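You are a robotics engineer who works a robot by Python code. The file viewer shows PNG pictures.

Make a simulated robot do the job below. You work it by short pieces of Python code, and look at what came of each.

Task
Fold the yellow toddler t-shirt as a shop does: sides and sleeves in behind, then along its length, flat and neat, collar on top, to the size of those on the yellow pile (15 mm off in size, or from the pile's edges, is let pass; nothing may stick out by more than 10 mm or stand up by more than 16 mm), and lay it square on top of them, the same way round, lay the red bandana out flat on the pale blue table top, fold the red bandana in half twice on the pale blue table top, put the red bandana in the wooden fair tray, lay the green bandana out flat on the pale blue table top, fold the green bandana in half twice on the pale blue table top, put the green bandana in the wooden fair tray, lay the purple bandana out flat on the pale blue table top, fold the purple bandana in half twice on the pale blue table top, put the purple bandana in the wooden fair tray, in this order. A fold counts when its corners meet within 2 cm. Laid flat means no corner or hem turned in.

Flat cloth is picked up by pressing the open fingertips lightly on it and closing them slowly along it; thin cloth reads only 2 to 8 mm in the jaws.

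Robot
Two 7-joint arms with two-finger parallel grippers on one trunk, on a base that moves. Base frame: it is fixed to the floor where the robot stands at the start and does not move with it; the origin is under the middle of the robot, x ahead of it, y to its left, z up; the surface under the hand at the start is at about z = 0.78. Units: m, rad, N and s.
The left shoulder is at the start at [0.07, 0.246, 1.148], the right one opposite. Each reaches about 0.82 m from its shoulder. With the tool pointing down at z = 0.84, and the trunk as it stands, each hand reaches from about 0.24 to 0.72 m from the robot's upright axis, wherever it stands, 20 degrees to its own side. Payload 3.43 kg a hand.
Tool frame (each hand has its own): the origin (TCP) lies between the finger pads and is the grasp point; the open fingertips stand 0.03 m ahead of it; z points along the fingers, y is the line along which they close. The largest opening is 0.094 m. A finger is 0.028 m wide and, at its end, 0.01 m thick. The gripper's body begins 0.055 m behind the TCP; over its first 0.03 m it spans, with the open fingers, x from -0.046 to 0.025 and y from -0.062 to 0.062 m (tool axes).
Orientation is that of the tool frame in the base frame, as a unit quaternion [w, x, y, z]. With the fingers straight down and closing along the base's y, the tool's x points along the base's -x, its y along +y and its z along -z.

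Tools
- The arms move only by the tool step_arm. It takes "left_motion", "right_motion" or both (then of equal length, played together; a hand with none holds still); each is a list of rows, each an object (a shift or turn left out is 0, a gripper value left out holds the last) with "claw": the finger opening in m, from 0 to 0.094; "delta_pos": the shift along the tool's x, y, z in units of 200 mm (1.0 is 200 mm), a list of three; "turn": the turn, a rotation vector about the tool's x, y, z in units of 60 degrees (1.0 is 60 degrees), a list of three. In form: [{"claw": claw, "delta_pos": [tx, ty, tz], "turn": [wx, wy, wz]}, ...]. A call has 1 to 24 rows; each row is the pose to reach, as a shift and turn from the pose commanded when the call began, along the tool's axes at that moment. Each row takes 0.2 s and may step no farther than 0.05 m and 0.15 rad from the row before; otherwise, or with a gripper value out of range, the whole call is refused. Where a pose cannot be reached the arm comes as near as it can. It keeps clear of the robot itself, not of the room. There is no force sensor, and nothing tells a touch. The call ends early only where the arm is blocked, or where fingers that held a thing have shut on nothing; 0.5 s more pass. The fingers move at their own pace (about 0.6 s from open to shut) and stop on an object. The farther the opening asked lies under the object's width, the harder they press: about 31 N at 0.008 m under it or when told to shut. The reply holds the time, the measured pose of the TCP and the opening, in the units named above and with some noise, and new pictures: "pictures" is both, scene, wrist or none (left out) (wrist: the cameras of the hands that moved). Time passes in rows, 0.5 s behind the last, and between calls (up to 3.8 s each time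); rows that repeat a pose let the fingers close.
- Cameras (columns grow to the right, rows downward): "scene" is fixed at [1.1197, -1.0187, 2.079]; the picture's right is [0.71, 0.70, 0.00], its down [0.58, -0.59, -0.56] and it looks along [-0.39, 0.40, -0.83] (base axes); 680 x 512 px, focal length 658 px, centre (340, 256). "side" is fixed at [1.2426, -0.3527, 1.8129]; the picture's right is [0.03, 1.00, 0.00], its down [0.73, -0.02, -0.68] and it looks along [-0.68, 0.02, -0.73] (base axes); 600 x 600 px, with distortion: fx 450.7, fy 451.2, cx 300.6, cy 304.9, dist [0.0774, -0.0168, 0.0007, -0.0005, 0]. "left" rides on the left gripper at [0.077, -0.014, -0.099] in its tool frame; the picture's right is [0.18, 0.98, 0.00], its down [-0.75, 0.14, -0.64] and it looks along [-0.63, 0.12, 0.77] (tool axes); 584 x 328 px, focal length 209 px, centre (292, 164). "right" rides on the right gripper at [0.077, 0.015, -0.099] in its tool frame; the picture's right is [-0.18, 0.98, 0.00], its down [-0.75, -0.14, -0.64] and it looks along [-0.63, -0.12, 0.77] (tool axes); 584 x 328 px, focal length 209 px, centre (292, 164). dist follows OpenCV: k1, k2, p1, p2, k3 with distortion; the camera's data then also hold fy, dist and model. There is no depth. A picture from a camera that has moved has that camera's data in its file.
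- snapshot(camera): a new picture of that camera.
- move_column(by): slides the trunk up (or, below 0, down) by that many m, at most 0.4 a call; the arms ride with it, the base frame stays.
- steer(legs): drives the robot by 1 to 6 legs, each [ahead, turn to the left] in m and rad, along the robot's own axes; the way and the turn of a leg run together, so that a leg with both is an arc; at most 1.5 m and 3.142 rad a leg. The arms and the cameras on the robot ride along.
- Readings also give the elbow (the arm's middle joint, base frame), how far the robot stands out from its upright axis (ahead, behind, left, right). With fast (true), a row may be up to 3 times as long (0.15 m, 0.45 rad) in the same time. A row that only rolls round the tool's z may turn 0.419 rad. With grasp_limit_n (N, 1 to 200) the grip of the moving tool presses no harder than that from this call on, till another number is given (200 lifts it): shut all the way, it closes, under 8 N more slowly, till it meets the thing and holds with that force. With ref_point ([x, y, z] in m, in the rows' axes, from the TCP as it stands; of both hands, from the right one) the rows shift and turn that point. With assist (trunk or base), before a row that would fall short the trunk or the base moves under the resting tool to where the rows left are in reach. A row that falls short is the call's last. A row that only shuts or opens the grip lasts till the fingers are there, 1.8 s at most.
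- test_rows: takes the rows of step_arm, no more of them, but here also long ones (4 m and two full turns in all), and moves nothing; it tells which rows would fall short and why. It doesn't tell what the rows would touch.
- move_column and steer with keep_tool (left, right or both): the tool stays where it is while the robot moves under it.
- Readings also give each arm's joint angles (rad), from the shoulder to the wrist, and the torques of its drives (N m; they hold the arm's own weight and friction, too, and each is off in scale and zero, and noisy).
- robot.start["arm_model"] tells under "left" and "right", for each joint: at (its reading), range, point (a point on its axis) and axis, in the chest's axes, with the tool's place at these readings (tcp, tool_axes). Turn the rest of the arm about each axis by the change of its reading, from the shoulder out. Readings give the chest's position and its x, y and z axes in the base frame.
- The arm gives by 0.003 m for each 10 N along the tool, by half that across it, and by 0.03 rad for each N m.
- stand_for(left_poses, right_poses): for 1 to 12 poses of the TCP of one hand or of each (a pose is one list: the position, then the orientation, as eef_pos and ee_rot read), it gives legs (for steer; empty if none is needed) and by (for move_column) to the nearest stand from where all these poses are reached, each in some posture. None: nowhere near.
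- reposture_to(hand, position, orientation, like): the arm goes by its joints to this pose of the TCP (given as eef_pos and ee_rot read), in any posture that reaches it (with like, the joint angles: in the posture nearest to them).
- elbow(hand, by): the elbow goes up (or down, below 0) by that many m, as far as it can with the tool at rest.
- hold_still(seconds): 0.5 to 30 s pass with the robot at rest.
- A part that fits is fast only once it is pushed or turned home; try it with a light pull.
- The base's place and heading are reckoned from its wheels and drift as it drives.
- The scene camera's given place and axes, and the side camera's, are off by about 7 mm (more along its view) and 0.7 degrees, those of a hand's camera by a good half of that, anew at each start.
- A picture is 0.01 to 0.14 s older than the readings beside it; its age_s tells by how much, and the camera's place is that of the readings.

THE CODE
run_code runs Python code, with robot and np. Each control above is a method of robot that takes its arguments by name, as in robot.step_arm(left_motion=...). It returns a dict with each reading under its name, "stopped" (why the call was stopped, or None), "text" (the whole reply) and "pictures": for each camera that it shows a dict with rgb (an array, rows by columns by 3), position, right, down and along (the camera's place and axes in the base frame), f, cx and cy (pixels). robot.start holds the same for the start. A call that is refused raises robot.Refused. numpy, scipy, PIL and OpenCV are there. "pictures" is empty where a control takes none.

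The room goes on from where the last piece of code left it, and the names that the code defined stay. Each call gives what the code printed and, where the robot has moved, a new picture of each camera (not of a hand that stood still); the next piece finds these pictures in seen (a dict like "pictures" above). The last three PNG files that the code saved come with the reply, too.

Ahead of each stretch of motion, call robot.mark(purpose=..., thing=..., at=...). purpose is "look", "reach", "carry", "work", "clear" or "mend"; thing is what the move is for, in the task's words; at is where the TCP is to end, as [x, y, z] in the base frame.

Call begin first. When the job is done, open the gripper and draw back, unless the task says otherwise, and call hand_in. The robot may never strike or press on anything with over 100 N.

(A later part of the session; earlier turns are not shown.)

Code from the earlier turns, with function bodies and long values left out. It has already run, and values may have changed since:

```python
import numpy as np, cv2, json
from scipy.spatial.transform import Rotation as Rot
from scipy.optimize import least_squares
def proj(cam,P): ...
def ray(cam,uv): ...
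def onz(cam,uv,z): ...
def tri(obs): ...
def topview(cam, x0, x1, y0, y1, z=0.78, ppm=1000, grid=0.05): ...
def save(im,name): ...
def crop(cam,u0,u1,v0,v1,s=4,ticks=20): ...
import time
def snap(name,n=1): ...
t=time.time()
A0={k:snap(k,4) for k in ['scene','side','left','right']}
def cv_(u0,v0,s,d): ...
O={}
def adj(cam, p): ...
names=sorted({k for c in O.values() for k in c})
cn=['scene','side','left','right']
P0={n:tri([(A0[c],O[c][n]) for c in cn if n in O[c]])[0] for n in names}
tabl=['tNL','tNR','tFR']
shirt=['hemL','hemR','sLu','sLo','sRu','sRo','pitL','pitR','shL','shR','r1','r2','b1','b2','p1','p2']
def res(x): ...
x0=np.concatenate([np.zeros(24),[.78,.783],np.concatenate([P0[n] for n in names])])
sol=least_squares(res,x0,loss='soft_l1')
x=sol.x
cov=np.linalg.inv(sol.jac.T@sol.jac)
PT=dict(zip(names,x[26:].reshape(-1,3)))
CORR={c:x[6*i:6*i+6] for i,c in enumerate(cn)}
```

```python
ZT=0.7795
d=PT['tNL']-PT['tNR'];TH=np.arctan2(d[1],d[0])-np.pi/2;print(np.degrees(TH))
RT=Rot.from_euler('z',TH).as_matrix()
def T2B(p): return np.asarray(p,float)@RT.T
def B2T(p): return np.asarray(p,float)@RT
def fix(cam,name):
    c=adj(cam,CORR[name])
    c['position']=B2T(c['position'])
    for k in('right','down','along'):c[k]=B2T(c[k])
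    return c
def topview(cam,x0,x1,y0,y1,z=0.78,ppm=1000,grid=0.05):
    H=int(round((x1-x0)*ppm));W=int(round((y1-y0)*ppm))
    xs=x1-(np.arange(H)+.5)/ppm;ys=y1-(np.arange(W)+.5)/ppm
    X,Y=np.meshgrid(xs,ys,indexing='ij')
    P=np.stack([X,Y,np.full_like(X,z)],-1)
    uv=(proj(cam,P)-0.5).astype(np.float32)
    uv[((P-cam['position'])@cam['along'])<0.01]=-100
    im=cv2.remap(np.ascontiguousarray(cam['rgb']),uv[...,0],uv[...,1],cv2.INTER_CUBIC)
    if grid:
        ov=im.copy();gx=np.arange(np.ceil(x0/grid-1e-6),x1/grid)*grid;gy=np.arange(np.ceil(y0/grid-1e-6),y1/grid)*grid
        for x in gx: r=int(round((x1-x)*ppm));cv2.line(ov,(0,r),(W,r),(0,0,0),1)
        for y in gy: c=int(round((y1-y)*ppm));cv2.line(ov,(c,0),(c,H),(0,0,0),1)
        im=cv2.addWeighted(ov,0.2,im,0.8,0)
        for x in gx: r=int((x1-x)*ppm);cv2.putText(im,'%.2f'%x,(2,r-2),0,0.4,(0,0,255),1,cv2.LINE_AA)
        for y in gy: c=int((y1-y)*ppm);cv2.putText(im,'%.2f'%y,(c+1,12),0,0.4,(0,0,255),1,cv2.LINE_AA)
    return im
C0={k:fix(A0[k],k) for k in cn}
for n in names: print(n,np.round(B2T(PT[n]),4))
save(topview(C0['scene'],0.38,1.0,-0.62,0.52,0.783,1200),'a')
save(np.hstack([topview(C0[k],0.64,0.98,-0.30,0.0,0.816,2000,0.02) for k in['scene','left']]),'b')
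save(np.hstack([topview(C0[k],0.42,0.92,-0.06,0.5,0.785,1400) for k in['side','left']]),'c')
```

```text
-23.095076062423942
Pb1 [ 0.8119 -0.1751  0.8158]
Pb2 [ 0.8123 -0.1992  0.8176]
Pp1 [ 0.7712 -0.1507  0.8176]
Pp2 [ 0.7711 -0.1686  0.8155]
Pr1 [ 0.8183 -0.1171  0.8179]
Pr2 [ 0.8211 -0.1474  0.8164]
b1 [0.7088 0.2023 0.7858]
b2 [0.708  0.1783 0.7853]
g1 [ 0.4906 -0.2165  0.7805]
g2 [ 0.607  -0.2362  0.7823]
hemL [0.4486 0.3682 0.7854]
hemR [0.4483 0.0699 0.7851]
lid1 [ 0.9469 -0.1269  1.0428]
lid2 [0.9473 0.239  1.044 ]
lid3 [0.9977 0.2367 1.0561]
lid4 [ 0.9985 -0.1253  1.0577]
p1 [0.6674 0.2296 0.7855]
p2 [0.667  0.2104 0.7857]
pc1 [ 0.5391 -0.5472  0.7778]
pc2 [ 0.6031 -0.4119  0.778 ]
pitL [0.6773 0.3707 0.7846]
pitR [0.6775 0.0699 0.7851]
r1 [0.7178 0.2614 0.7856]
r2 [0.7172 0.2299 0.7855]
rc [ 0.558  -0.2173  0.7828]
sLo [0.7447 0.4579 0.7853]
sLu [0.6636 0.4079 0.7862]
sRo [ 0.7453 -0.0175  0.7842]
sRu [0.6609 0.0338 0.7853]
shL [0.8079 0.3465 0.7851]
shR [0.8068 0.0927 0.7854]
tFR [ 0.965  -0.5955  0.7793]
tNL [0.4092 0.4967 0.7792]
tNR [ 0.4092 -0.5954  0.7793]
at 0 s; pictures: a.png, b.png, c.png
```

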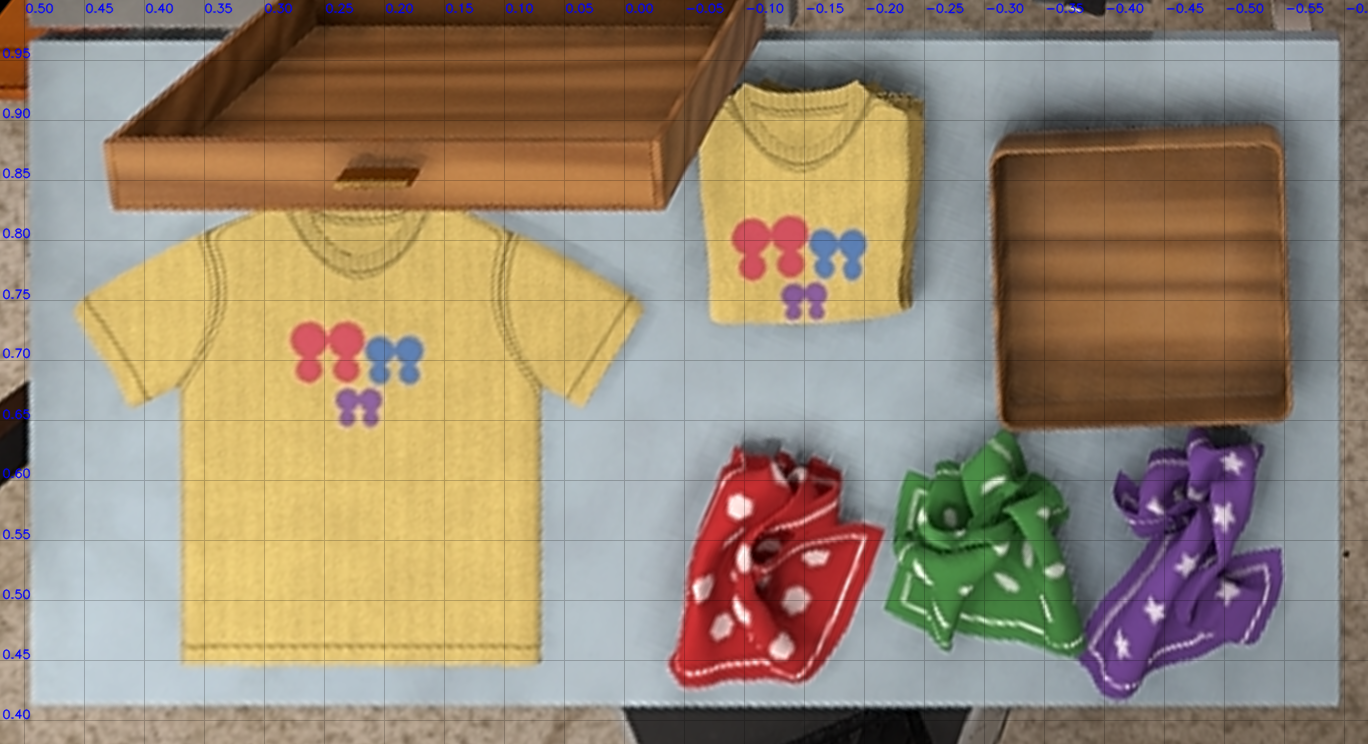

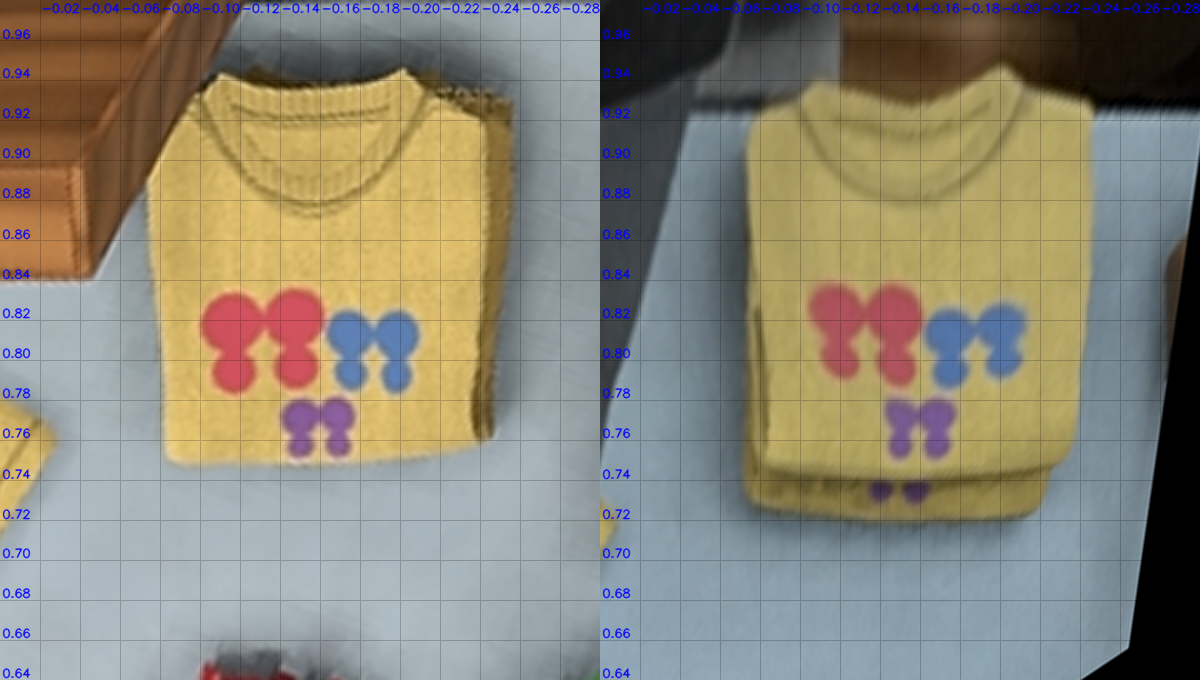

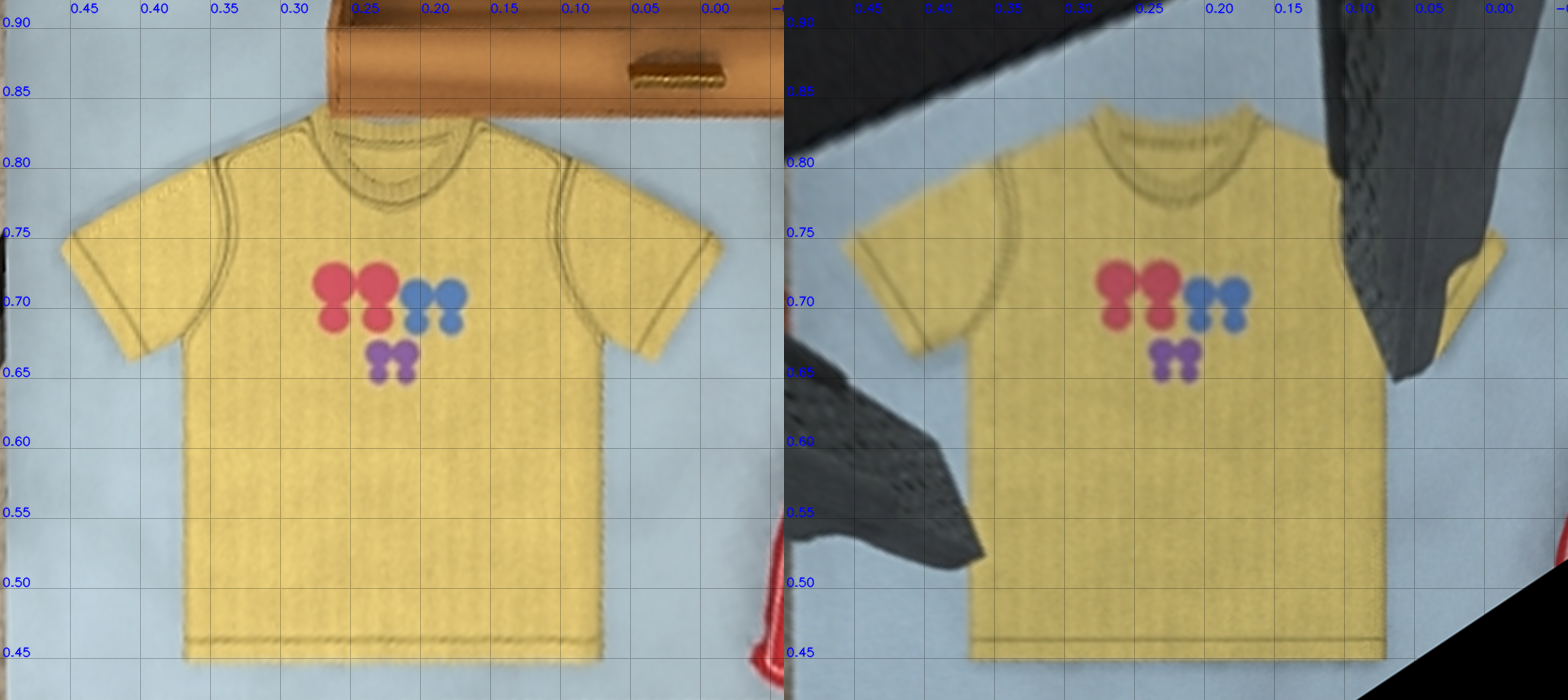

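```python
AM=robot.start['arm_model']
def fk(h,q,full=False):
    m=AM[h];R=np.eye(3);t=np.zeros(3);pts=[];axs=[]
    for i in range(7):
        ax=np.array(m['axis'][i]);ax/=np.linalg.norm(ax);p=np.array(m['point'][i])
        pts.append(R@p+t);axs.append(R@ax)
        Ri=Rot.from_rotvec(ax*(q[i]-m['at'][i])).as_matrix()
        t=t+R@(p-Ri@p);R=R@Ri
    P=R@np.array(m['tcp'])+t;Rt=R@Rot.from_matrix(np.array(m['tool_axes']).T).as_matrix()
    return (P,Rt,np.array(pts),np.array(axs)) if full else (P,Rt)
def ik(h,P,Rt,q0,it=60):
    lo,hi=np.array(AM[h]['range']).T;q=np.array(q0,float)
    for _ in range(it):
        p,R,pts,axs=fk(h,q,True)
        e=np.concatenate([P-p,0.3*Rot.from_matrix(Rt@R.T).as_rotvec()])
        if np.linalg.norm(e)<2e-4:break
        J=np.concatenate([np.cross(axs,p-pts).T,0.3*axs.T])
        w=np.clip(np.minimum(q-lo,hi-q)/0.3,0.02,1)
        g=J.T@e; w=np.where((g>0)==(q<(lo+hi)/2),1,w)
        dq=w*(J.T@np.linalg.solve((J*w)@J.T+1e-4*np.eye(6),e))
        dq*=min(1,0.3/np.abs(dq).max());q=np.clip(q+dq,lo+.02,hi-.02)
    return q,np.linalg.norm(e)
RD=np.diag([-1.,1,-1])
def ori(yaw=0,lean=(0,0)):
    # T frame. yaw (deg) about vertical from the default; lean=(la,lb) deg: the fingers point toward +a / +b by that much
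    R=Rot.from_euler('z',yaw,degrees=True).as_matrix()@RD
    return Rot.from_rotvec(np.radians([lean[1],-lean[0],0])).as_matrix()@R
def check(h,poses,stand,cz=1.1475,q=None):
    q=np.array(AM[h]['at']) if q is None else q
    Rs=Rot.from_euler('z',stand[2],degrees=True).as_matrix();o=np.array([stand[0],stand[1],cz])
    p0,R0=fk(h,q)
    for P,R in poses:
        P1=Rs.T@(np.array(P)-o);R1=Rs.T@R
        for s in np.linspace(0,1,8)[1:]:
            q,e=ik(h,p0+(P1-p0)*s,Rot.from_rotvec(s*Rot.from_matrix(R1@R0.T).as_rotvec()).as_matrix()@R0,q)
        p0,R0=P1,R1
        pts=fk(h,q,True)[2]
        print(h,np.round(P,3),'err %.4f'%e,np.round(q,2),'elbow',np.round(Rs@pts[3]+o,2))
    return q
st=(0.175,0.075,23.1)
seq=[(0.1365,0.81,0),(0.06,1.15,0),(0.235,0.97,10),(0.07,0.82,35)]
ql=check('left',[((0.462,b,z),ori(0,(0,t))) for b,z,t in seq],st)
qr=check('right',[((0.812,b,z),ori(0,(0,t))) for b,z,t in seq],st)
check('left',[((0.642,0.22,0.81),ori(-90)),((0.642,0.22,1.05),ori(-90))],st,q=ql)
check('right',[((0.642,0.08,0.81),ori(90)),((0.642,0.08,1.05),ori(90))],st,q=qr)
import shutil;print(shutil.which('gcc'),shutil.which('cc'))
```

```text
left [0.462 0.136 0.81 ] err 0.0001 [ 2.21 -0.38  0.78  1.95 -0.88 -0.58  1.48] elbow [0.4  0.3  1.29]
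left [0.462 0.06  1.15 ] err 0.0000 [ 2.63 -0.05  1.38  1.69 -0.04 -1.58  1.55] elbow [0.29 0.35 1.4 ]
left [0.462 0.235 0.97 ] err 0.0000 [ 2.47  0.14  0.95  2.18 -0.64 -1.17  1.44] elbow [0.31 0.42 1.36]
left [0.462 0.07  0.82 ] err 0.0141 [ 1.11 -0.38  1.32  1.4  -0.76 -2.84  2.75] elbow [0.41 0.3  1.03]
right [0.812 0.136 0.81 ] err 0.0000 [ 1.53  0.46  1.16  1.11 -1.01 -1.39  1.42] elbow [ 0.63 -0.11  1.13]
right [0.812 0.06  1.15 ] err 0.0000 [ 2.16  0.66  1.2   1.22 -0.4  -2.15  1.66] elbow [ 0.59 -0.18  1.27]
right [0.812 0.235 0.97 ] err 0.0000 [ 1.73  0.32  1.28  1.   -0.76 -1.56  1.49] elbow [ 0.62 -0.07  1.19]
right [0.812 0.07  0.82 ] err 0.0001 [ 1.33  0.97  1.41  1.42 -0.87 -0.92  0.8 ] elbow [ 0.59 -0.26  1.1 ]
left [0.642 0.22  0.81 ] err 0.0000 [ 0.77 -0.03  2.17  1.31 -1.73 -2.24 -0.21] elbow [0.35 0.38 0.95]
left [0.642 0.22  1.05 ] err 0.0000 [ 1.37  0.03  2.08  1.38 -0.73 -2.71  0.41] elbow [0.41 0.43 1.1 ]
right [0.642 0.08  0.81 ] err 0.0000 [ 1.48  0.88  1.24  1.97 -1.37 -1.45  0.39] elbow [ 0.6  -0.23  1.12]
right [0.642 0.08  1.05 ] err 0.0000 [ 1.99  0.93  1.39  2.04 -0.65 -1.95  0.56] elbow [ 0.59 -0.25  1.22]
None None
at 0 s; pictures: none, as the robot has not moved
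```

```python
from scipy.spatial.transform import Slerp
from scipy.ndimage import gaussian_filter1d
def q2R(q): return Rot.from_quat([q[1],q[2],q[3],q[0]]).as_matrix()
def R2q(R): q=Rot.from_matrix(R).as_quat();return [float(q[3]),float(q[0]),float(q[1]),float(q[2])]
DR=np.zeros(4)  # drift: true T = Rz(DR[2]) @ odomT + (DR[0],DR[1],DR[3])
def Mod():  # odom base -> true T
    return Rot.from_euler('z',DR[2]).as_matrix()@RT.T,np.array([DR[0],DR[1],DR[3]])
def o2t(p,R=None):
    M,t=Mod();return (M@np.asarray(p)+t) if R is None else (M@np.asarray(p)+t,M@R)
def t2o(p,R=None):
    M,t=Mod();return M.T@(np.asarray(p)-t) if R is None else (M.T@(np.asarray(p)-t),M.T@R)
LAST=robot.start;HANDS=('left','right')
CMD={h:[np.array(LAST[h+'_eef_pos']),RD.copy(),0.094] for h in HANDS}
def meas(h,r=None):
    r=r or LAST;return o2t(np.array(r[h+'_eef_pos']),q2R(r[h+'_ee_rot']))
def cur(h): p,R=o2t(CMD[h][0],CMD[h][1]);return p,R,CMD[h][2]
def sync(h): CMD[h][0]=np.array(LAST[h+'_eef_pos']);CMD[h][1]=q2R(LAST[h+'_ee_rot'])
def report(hs=HANDS):
    for h in hs:
        p,R=meas(h);pc,Rc,c=cur(h)
        print(h,'at',np.round(p,4),'off mm',np.round((p-pc)*1e3,1),'rot',np.round(Rot.from_matrix(R@Rc.T).as_rotvec(),3),'grip',LAST[h+'_grip_width'],'q',np.round(LAST[h+'_joint angles'],2))
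    if LAST['stopped']:print('STOPPED',LAST['stopped'],LAST['text'])
def path(h,wps,smooth=0.0,start=None):
    # wps: (pos, R or None, claw or None, rows); linear legs, corners rounded by `smooth` rows
    p,R,c=start or cur(h);P=[p];Rs=[R];C=[c]
    for w in wps:
        p1=p if w[0] is None else np.array(w[0],float);R1=R if w[1] is None else w[1];c1=c if w[2] is None else w[2];n=w[3]
        rv=Rot.from_matrix(R1@R.T).as_rotvec()
        for s in np.arange(1,n+1)/n:
            P.append(p+(p1-p)*s);Rs.append(Rot.from_rotvec(rv*s).as_matrix()@R);C.append(c+(c1-c)*s)
        p,R,c=p1,R1,c1
    P=np.array(P)
    if smooth:
        k=int(3*smooth)+1;k=min(k,len(P)-1)
        E=np.vstack([2*P[0]-P[k:0:-1],P,2*P[-1]-P[-2:-k-2:-1]]);P=gaussian_filter1d(E,smooth,axis=0,truncate=3.0)[k:-k]
    return [(P[i],Rs[i],C[i]) for i in range(1,len(P))]
def rows_of(h,tr):
    p0,R0,c0=CMD[h];rows=[]
    for p,R,c in tr:
        p,R=t2o(p,R)
        rows.append({'claw':float(np.clip(c,0,0.094)),'delta_pos':[float(v) for v in R0.T@(p-p0)/0.2],'turn':[float(v) for v in Rot.from_matrix(R0.T@R).as_rotvec()/np.radians(60)]})
    return rows
def steps(h,tr):
    p,R,_=cur(h);m=[0,0]
    for p1,R1,_ in tr:
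        m=[max(m[0],np.linalg.norm(p1-p)),max(m[1],Rot.from_matrix(R1@R.T).magnitude())];p,R=p1,R1
    return np.round(m,3)
def test(left=None,right=None):
    kw={h+'_motion':rows_of(h,tr) for h,tr in(('left',left),('right',right)) if tr}
    print({h:(len(tr),steps(h,tr).tolist()) for h,tr in(('left',left),('right',right)) if tr})
    r=robot.test_rows(**kw);print(r['text'])
def go(left=None,right=None,quiet=False,**kw):
    global LAST
    trs={h:tr for h,tr in(('left',left),('right',right)) if tr}
    n=max(len(t) for t in trs.values())
    trs={h:list(t)+[t[-1]]*(n-len(t)) for h,t in trs.items()}
    for i in range(0,n,24):
        LAST=robot.step_arm(**{h+'_motion':rows_of(h,t[i:i+24]) for h,t in trs.items()},**kw)
        for h,t in trs.items():
            p,R,c=t[i:i+24][-1];p,R=t2o(p,R);CMD[h]=[p,R,c]
        if LAST['stopped']:break
    if not quiet or LAST['stopped']:report(list(trs))
    return not LAST['stopped']
def mark(purpose,thing,at): robot.mark(purpose=purpose,thing=thing,at=[round(float(v),3) for v in t2o(at)])
def cam(name,n=2):
    c=snap(name,n);c2=adj(c,CORR[name])
    if name in HANDS:
        M,t=Mod();c2['position']=M@c2['position']+t
        for k in('right','down','along'):c2[k]=M@c2[k]
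    else:
        c2['position']=B2T(c2['position'])
        for k in('right','down','along'):c2[k]=B2T(c2[k])
    c2['raw']=c
    return c2
def chest(r): return np.array(r['chest position']),np.array(r['chest axes']).T
def drive(legs,**kw):
    global LAST
    p0,R0=chest(LAST);LAST=robot.steer(legs=legs,**kw);p1,R1=chest(LAST)
    dR=Rot.from_euler('z',np.arctan2(R1[1,0],R1[0,0])-np.arctan2(R0[1,0],R0[0,0])).as_matrix()
    if not kw.get('keep_tool'):
        for h in HANDS: CMD[h][0]=dR@(CMD[h][0]-p0)+p1;CMD[h][1]=dR@CMD[h][1]
    print(LAST['robot x, y, heading'],LAST['stands out']);report()
print(A0['left']['reading'])
# outline of a 0.10 m half-width column drawn into the side picture
im=A0['side']['rgb'].copy()
for z in(0.3,0.78,1.0):
    for hw in(0.1,):
        pts=proj(C0['side'],B2T([[hw,hw,z],[hw,-hw,z],[-hw,-hw,z],[-hw,hw,z]]));cv2.polylines(im,[pts.astype(np.int32)],True,(255,255,0),1)
im2=A0['scene']['rgb'].copy()
for z in(0.3,0.78,1.0):
    pts=proj(C0['scene'],B2T([[.1,.1,z],[.1,-.1,z],[-.1,-.1,z],[-.1,.1,z]]));cv2.polylines(im2,[pts.astype(np.int32)],True,(255,255,0),1)
save(cv2.resize(np.hstack([im[60:360,280:500],im2[:300,200:420]]),None,fx=3,fy=3),'a')
```

```text
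{'stopped': None, 'text': 'taken', 'taken': ''}
at 0 s; pictures: a.png
```

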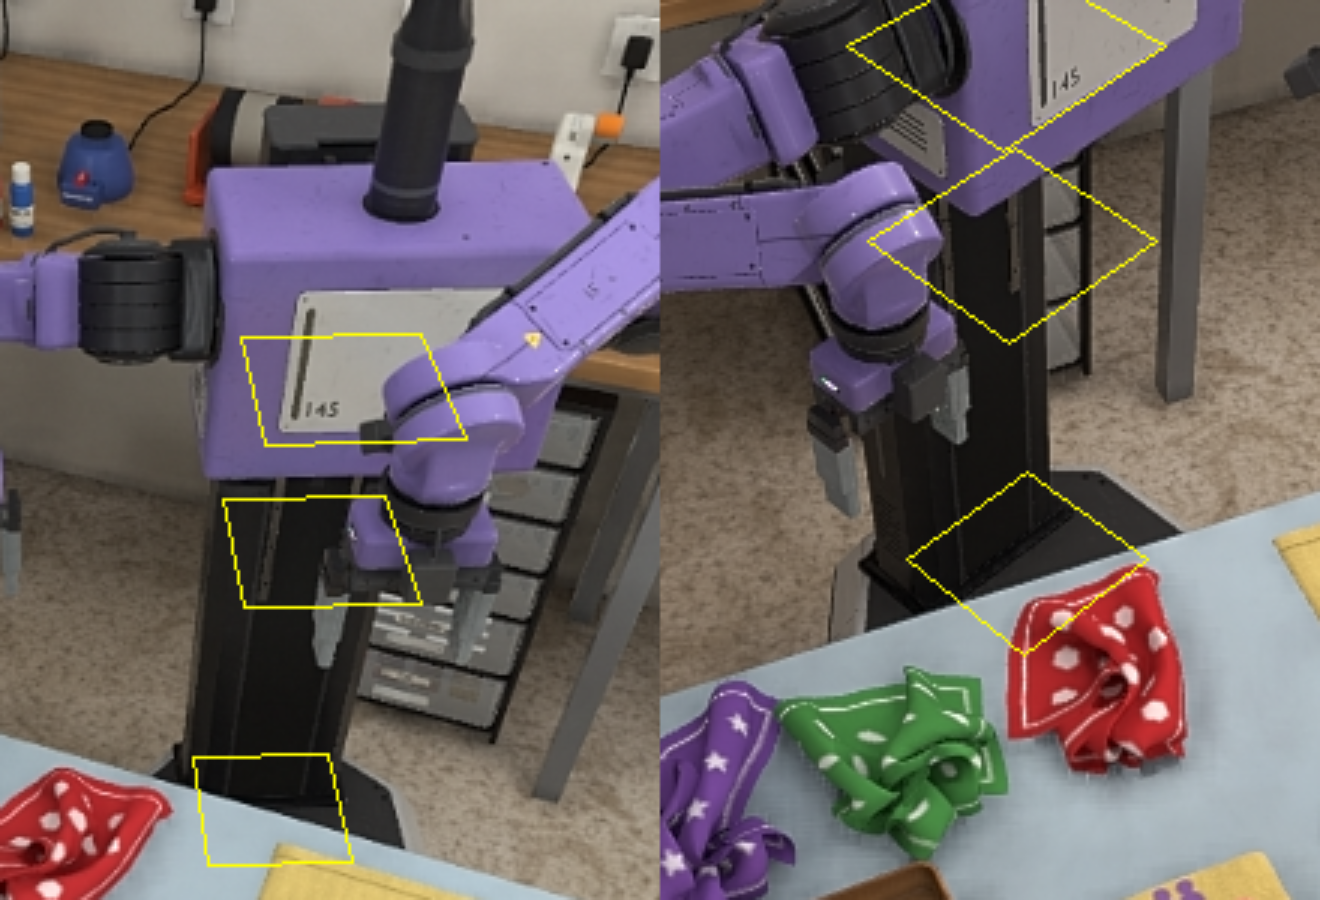

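```python
mark('reach','yellow toddler t-shirt',(0.462,0.1365,0.81))
drive([[0.19,0.0]],keep_tool='left')
print(LAST['text'])
```

```text
[0.1889, 0.0038, 0.001] [0.36, 0.27, 0.31, 0.6]
left at [0.4689 0.1299 1.1093] off mm [-0.7  1.9 -0.4] rot [ 0.001 -0.002  0.002] grip 0.094 q [ 2.82  0.02  1.09  1.9   0.04 -1.32  1.59]
right at [ 0.6233 -0.1826  1.038 ] off mm [174.4  76.3  -0.2] rot [ 0.001  0.003 -0.   ] grip 0.094 q [ 2.    1.88  1.47  2.33 -0.52 -2.42  1.4 ]
t: 4.2
left_eef_pos: [0.4823, -0.0644, 1.1093]
left_ee_rot: [0.001, -0.001, 1.0, 0.0]
left_grip_width: 0.094
left_joint angles: [2.82, 0.016, 1.094, 1.902, 0.045, -1.323, 1.588]
left_joint torques: [8.75, 7.73, 1.99, -8.21, -0.16, 0.15, -0.05]
left_elbow: [0.363, 0.2261, 1.419]
right_eef_pos: [0.5017, -0.4125, 1.038]
right_ee_rot: [-0.001, 0.0, 1.0, 0.001]
right_grip_width: 0.094
right_joint angles: [2.004, 1.883, 1.473, 2.325, -0.518, -2.423, 1.396]
right_joint torques: [4.3, -4.21, 7.57, -0.38, 0.04, 0.07, 0.06]
right_elbow: [0.206, -0.529, 1.12]
trunk travel left (down, up): [-0.728, 0.112]
robot x, y, heading: [0.1889, 0.0038, 0.001]
stands out: [0.36, 0.27, 0.31, 0.6]
chest position: [0.1895, 0.0011, 1.1482]
chest axes: [[1.0, 0.0022, -0.0001], [-0.0022, 1.0, 0.0003], [0.0001, -0.0003, 1.0]]
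at 4 s; pictures: scene, right, side
```

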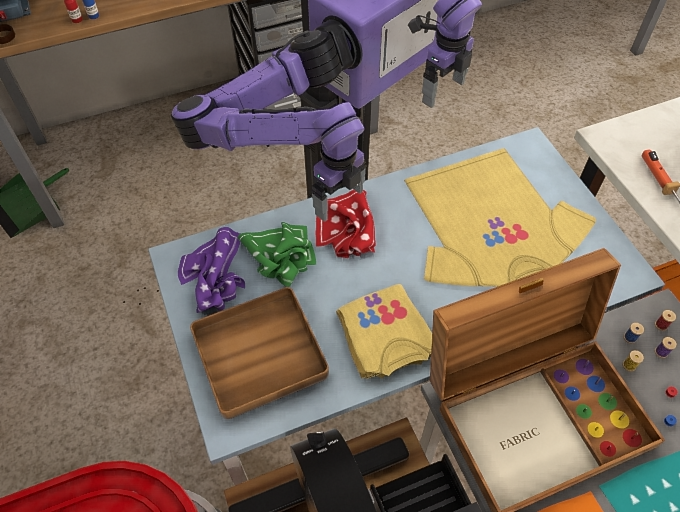

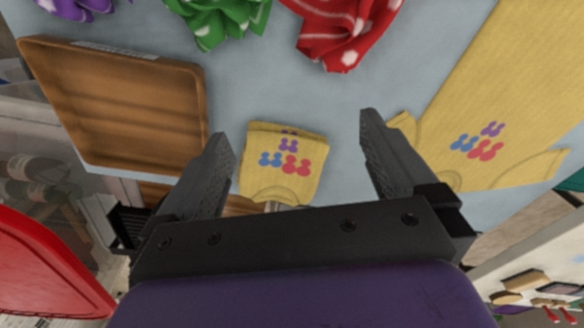

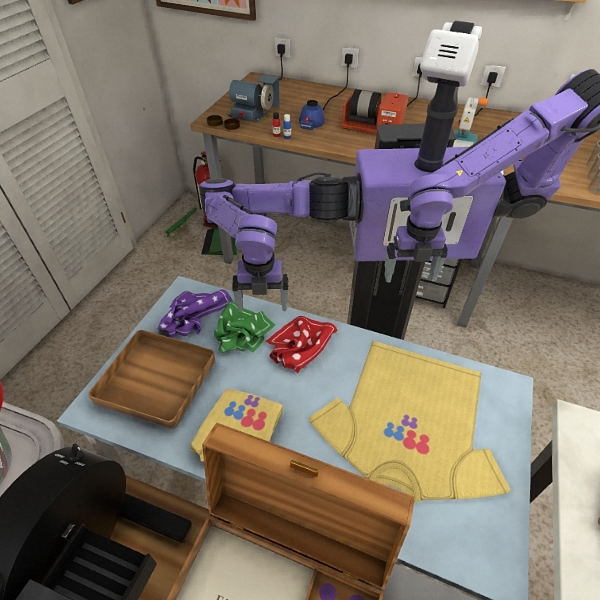

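```python
p0,R0=chest(robot.start);p1,R1=chest(LAST)
CMD['right'][0]=CMD['right'][0]+p1-p0
sync('right');CMD['right'][1]=Rot.from_euler('z',-0.001).as_matrix()@RD
sync('left');CMD['left'][1]=RD.copy()
A1={h:cam(h,3) for h in HANDS}
ims=[topview(c,0.42,0.92,-0.06,0.5,0.785,1400) for c in (A1['left'],A1['right'])]
save(np.hstack(ims),'a')
save(np.hstack([topview(A1['right'],0.68,0.98,-0.30,0.0,z,2400,0.02) for z in (0.816,0.798)]),'b')
def toolpts(c,h,pts):
    p,R=meas(h);return proj(c,p+np.asarray(pts)@R.T)
out=[]
for h in HANDS:
    im=crop(A1[h],160,440,80,220,4)
    for s in(-1,1):
        q=toolpts(A1[h],h,[[.014,s*.047,.03],[-.014,s*.047,.03],[-.014,s*.057,.03],[.014,s*.057,.03]])
        cv2.polylines(im,[((q-[160,80])*4).astype(np.int32)],True,(255,0,0),1)
    out.append(im)
save(np.vstack(out),'c')
BF=0.2195-0.083
L=path('left',[((0.463,BF,0.84),ori(0),0.04,9),((0.463,BF,0.81),None,None,3)])
R_=path('right',[((0.811,BF,0.88),ori(0),0.04,9),((0.811,BF,0.81),None,None,3)])
test(L,R_)
```

```text
{'left': (12, [0.03, 0.045]), 'right': (12, [0.045, 0.045])}
every row is in reach
at 4 s; pictures: scene, side, a.png, b.png, c.png
```

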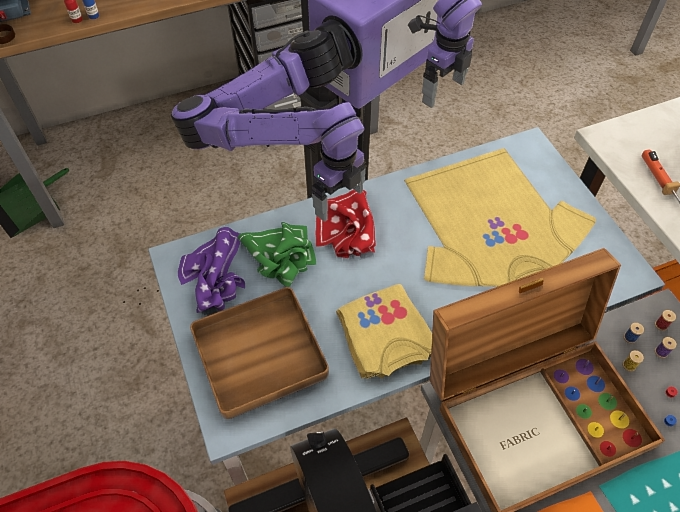

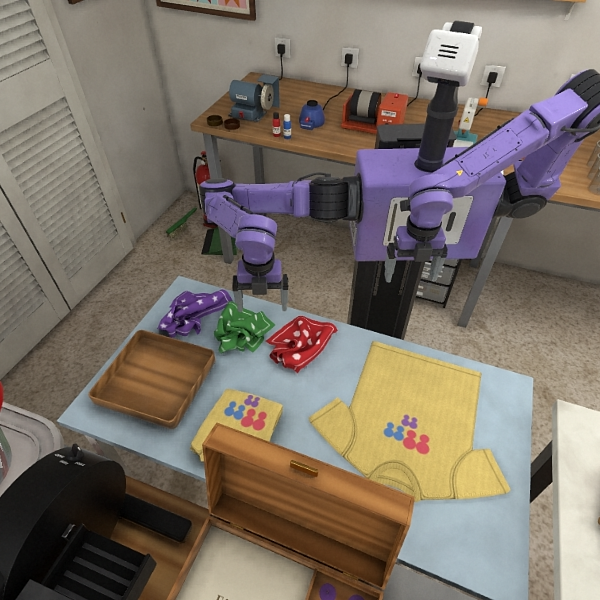

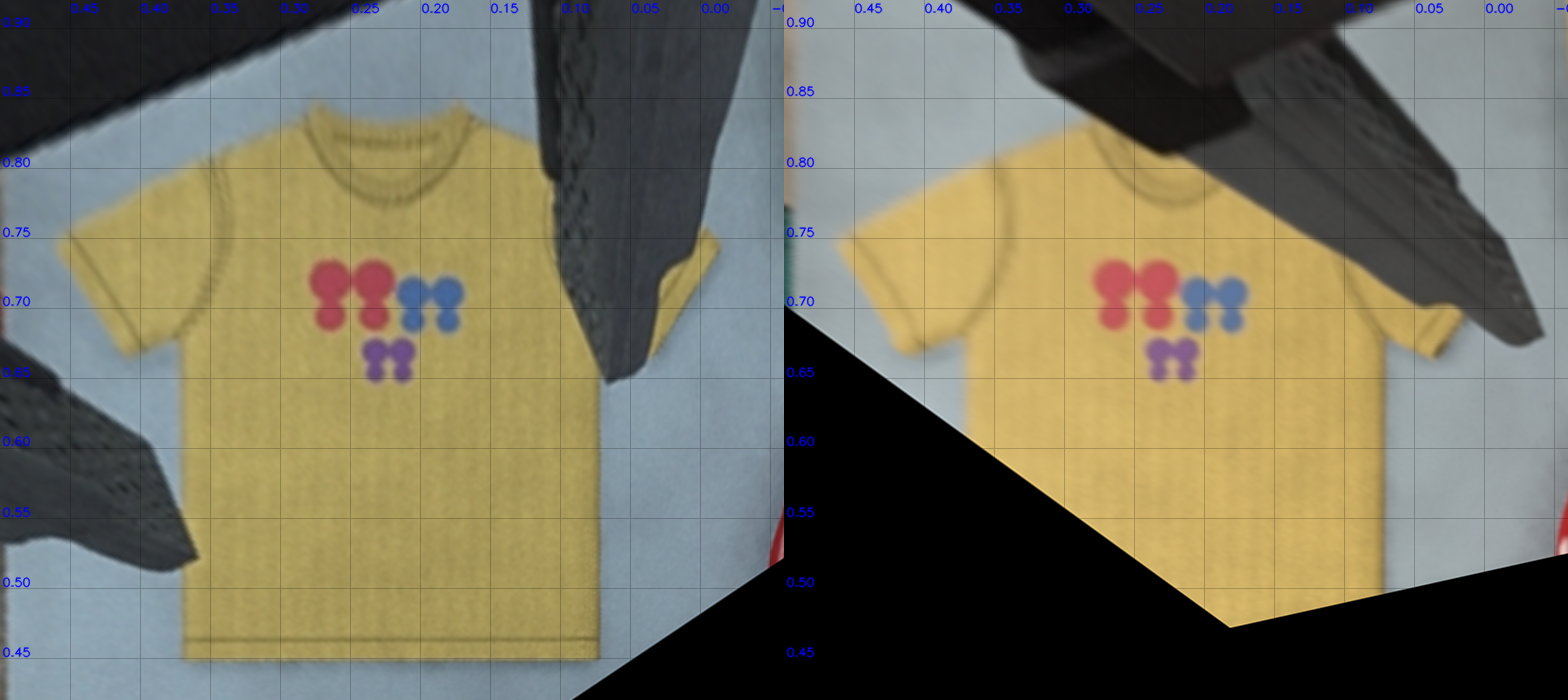

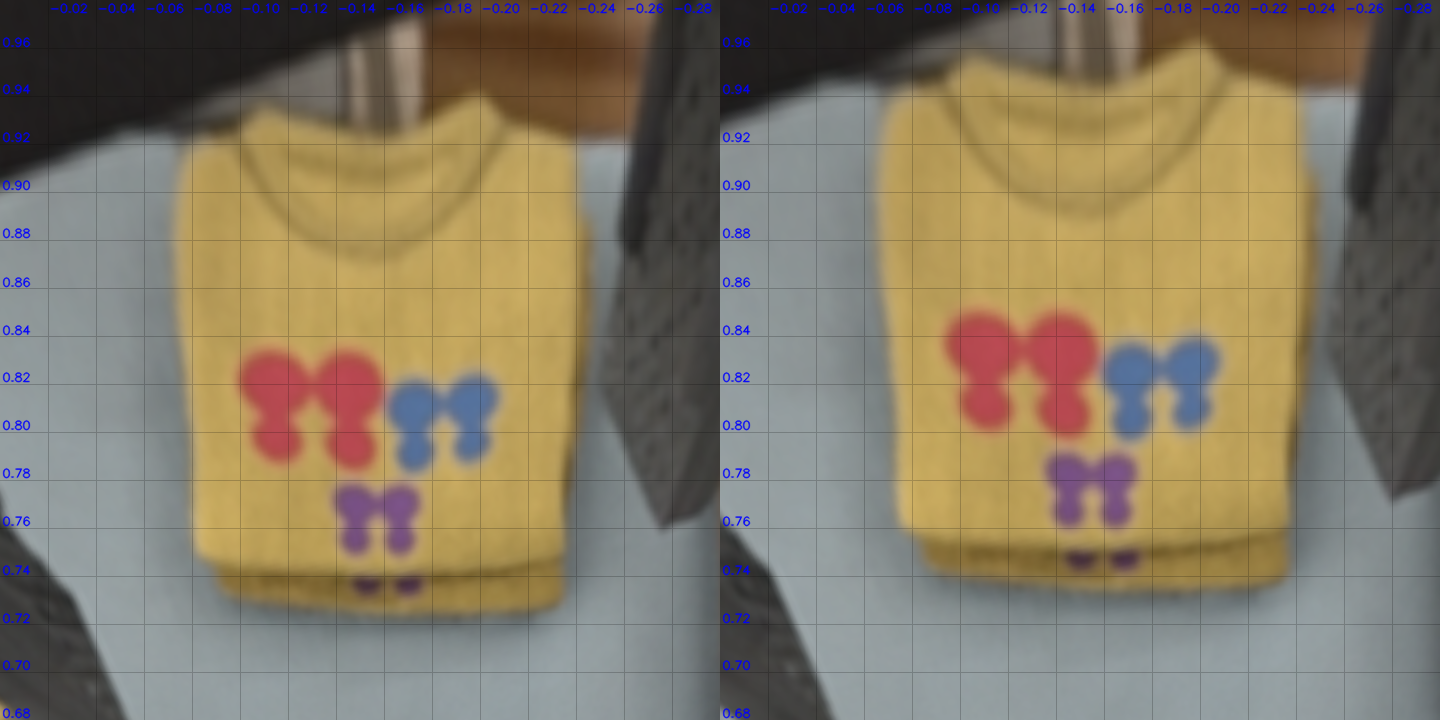

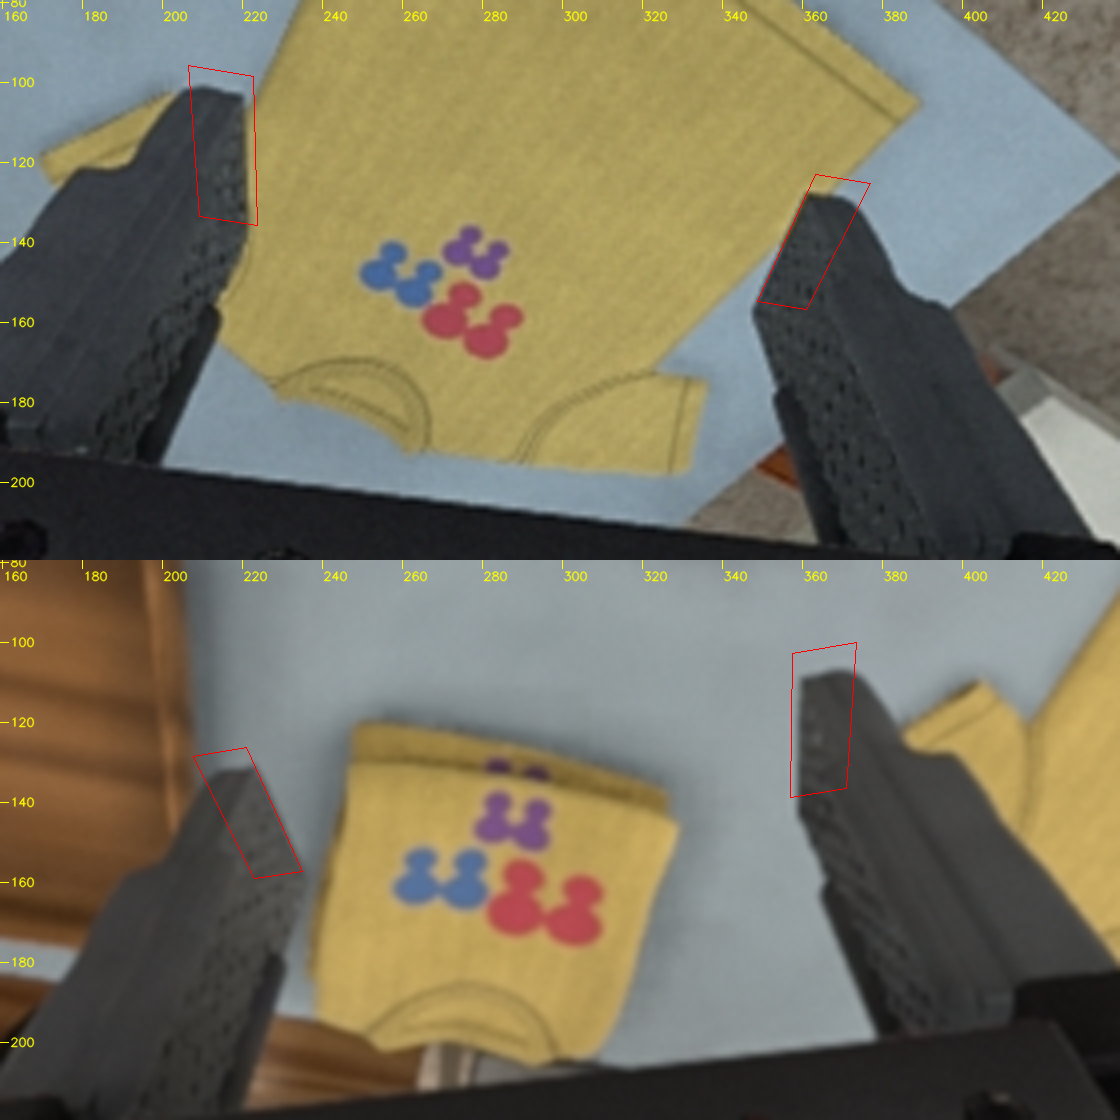

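```python
DR[1]=-0.002
BF=0.2195-0.081
mark('reach','yellow toddler t-shirt',(0.463,BF,0.81))
L=path('left',[((0.463,BF,0.86),ori(0),0.042,11),((0.463,BF,0.83),None,None,3)],0.8)
R_=path('right',[((0.811,BF,0.875),ori(0),0.042,11),((0.811,BF,0.83),None,None,3)],0.8)
go(L,R_)
A2={h:cam(h,3) for h in HANDS}
print(LAST['left_joint torques'],LAST['right_joint torques'])
save(np.vstack([crop(A2[h],80,520,0,240,3) for h in HANDS]),'a')
save(np.hstack([topview(A2['left'],0.40,0.65,0.0,0.28,0.785,2500,0.02),topview(A2['right'],0.70,0.95,0.0,0.28,0.785,2500,0.02)]),'b')
```

```text
left at [0.4627 0.1387 0.83  ] off mm [-0.3  0.2  0. ] rot [0.002 0.002 0.   ] grip 0.0423 q [ 2.2  -0.29  0.84  1.97 -0.91 -0.68  1.52]
right at [0.8101 0.139  0.8299] off mm [-0.9  0.5 -0.1] rot [-0.003  0.005  0.002] grip 0.042 q [ 1.52  0.48  1.25  1.13 -1.03 -1.48  1.47]
[10.87, 5.34, 3.25, -3.4, -0.41, 0.13, -0.09] [19.66, 0.45, 7.7, -1.29, -0.06, 0.14, 0.01]
at 8 s; pictures: scene, right, left, side, a.png, b.png
```

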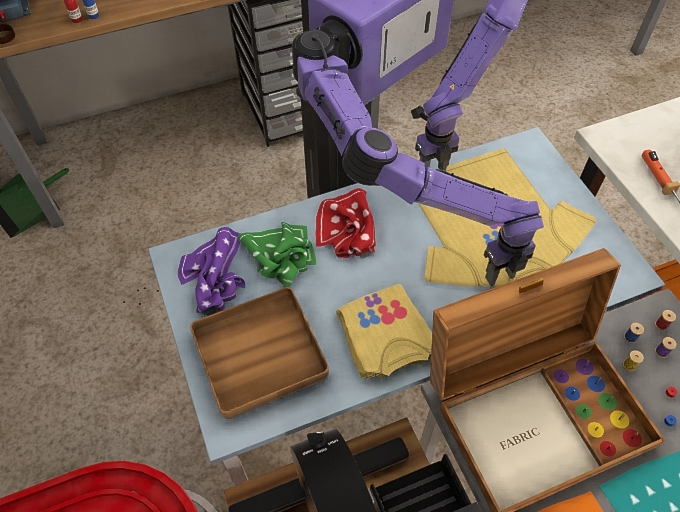

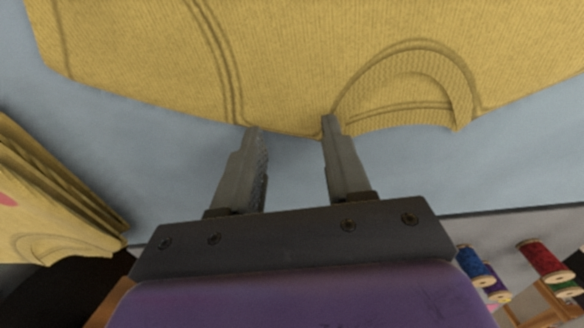

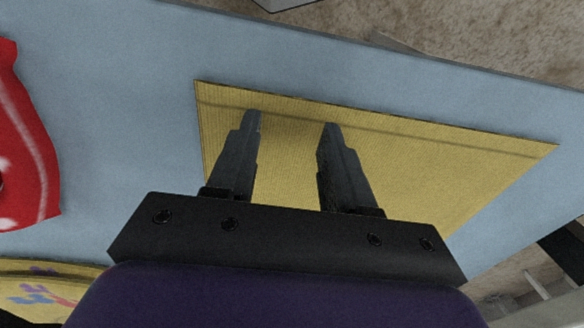

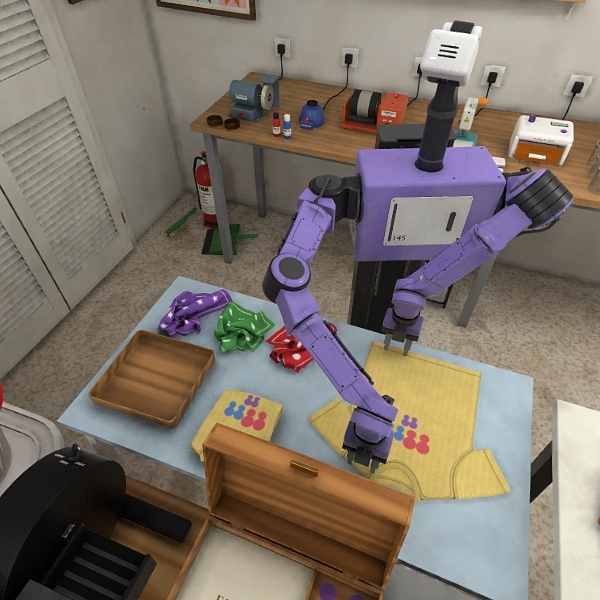

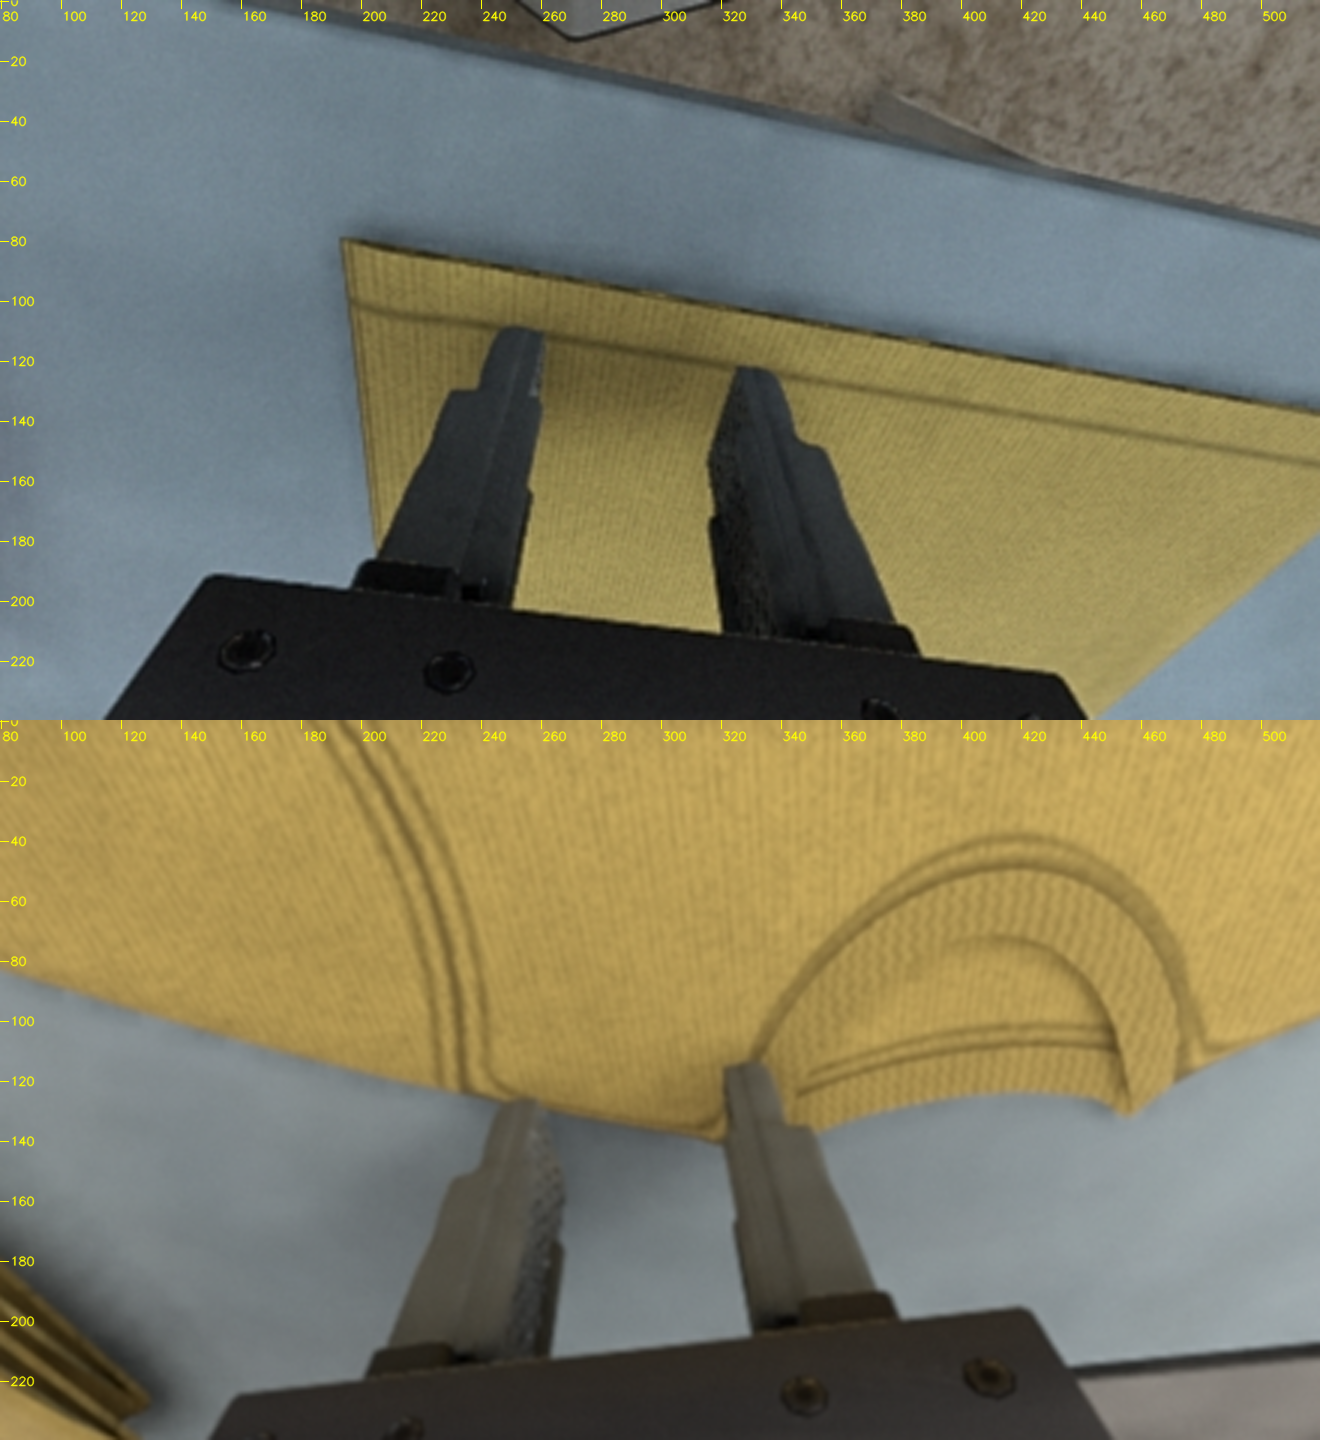

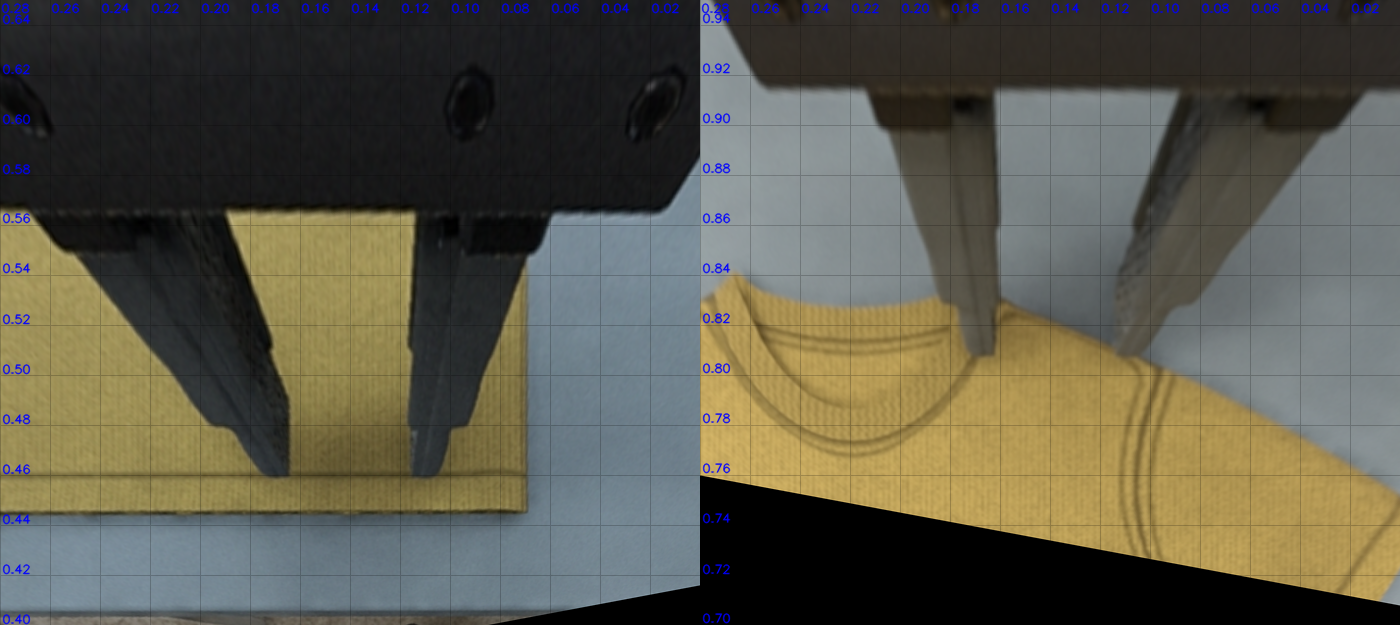

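```python
save(np.vstack([crop(A2['left'],420,584,110,190,6),crop(A2['right'],0,164,20,100,6)]),'a')
save(crop(A1['right'],230,584,90,210,4),'b')
save(crop(A2['right'],0,150,100,280,6),'c')
```

```text
at 8 s; pictures: a.png, b.png, c.png
```

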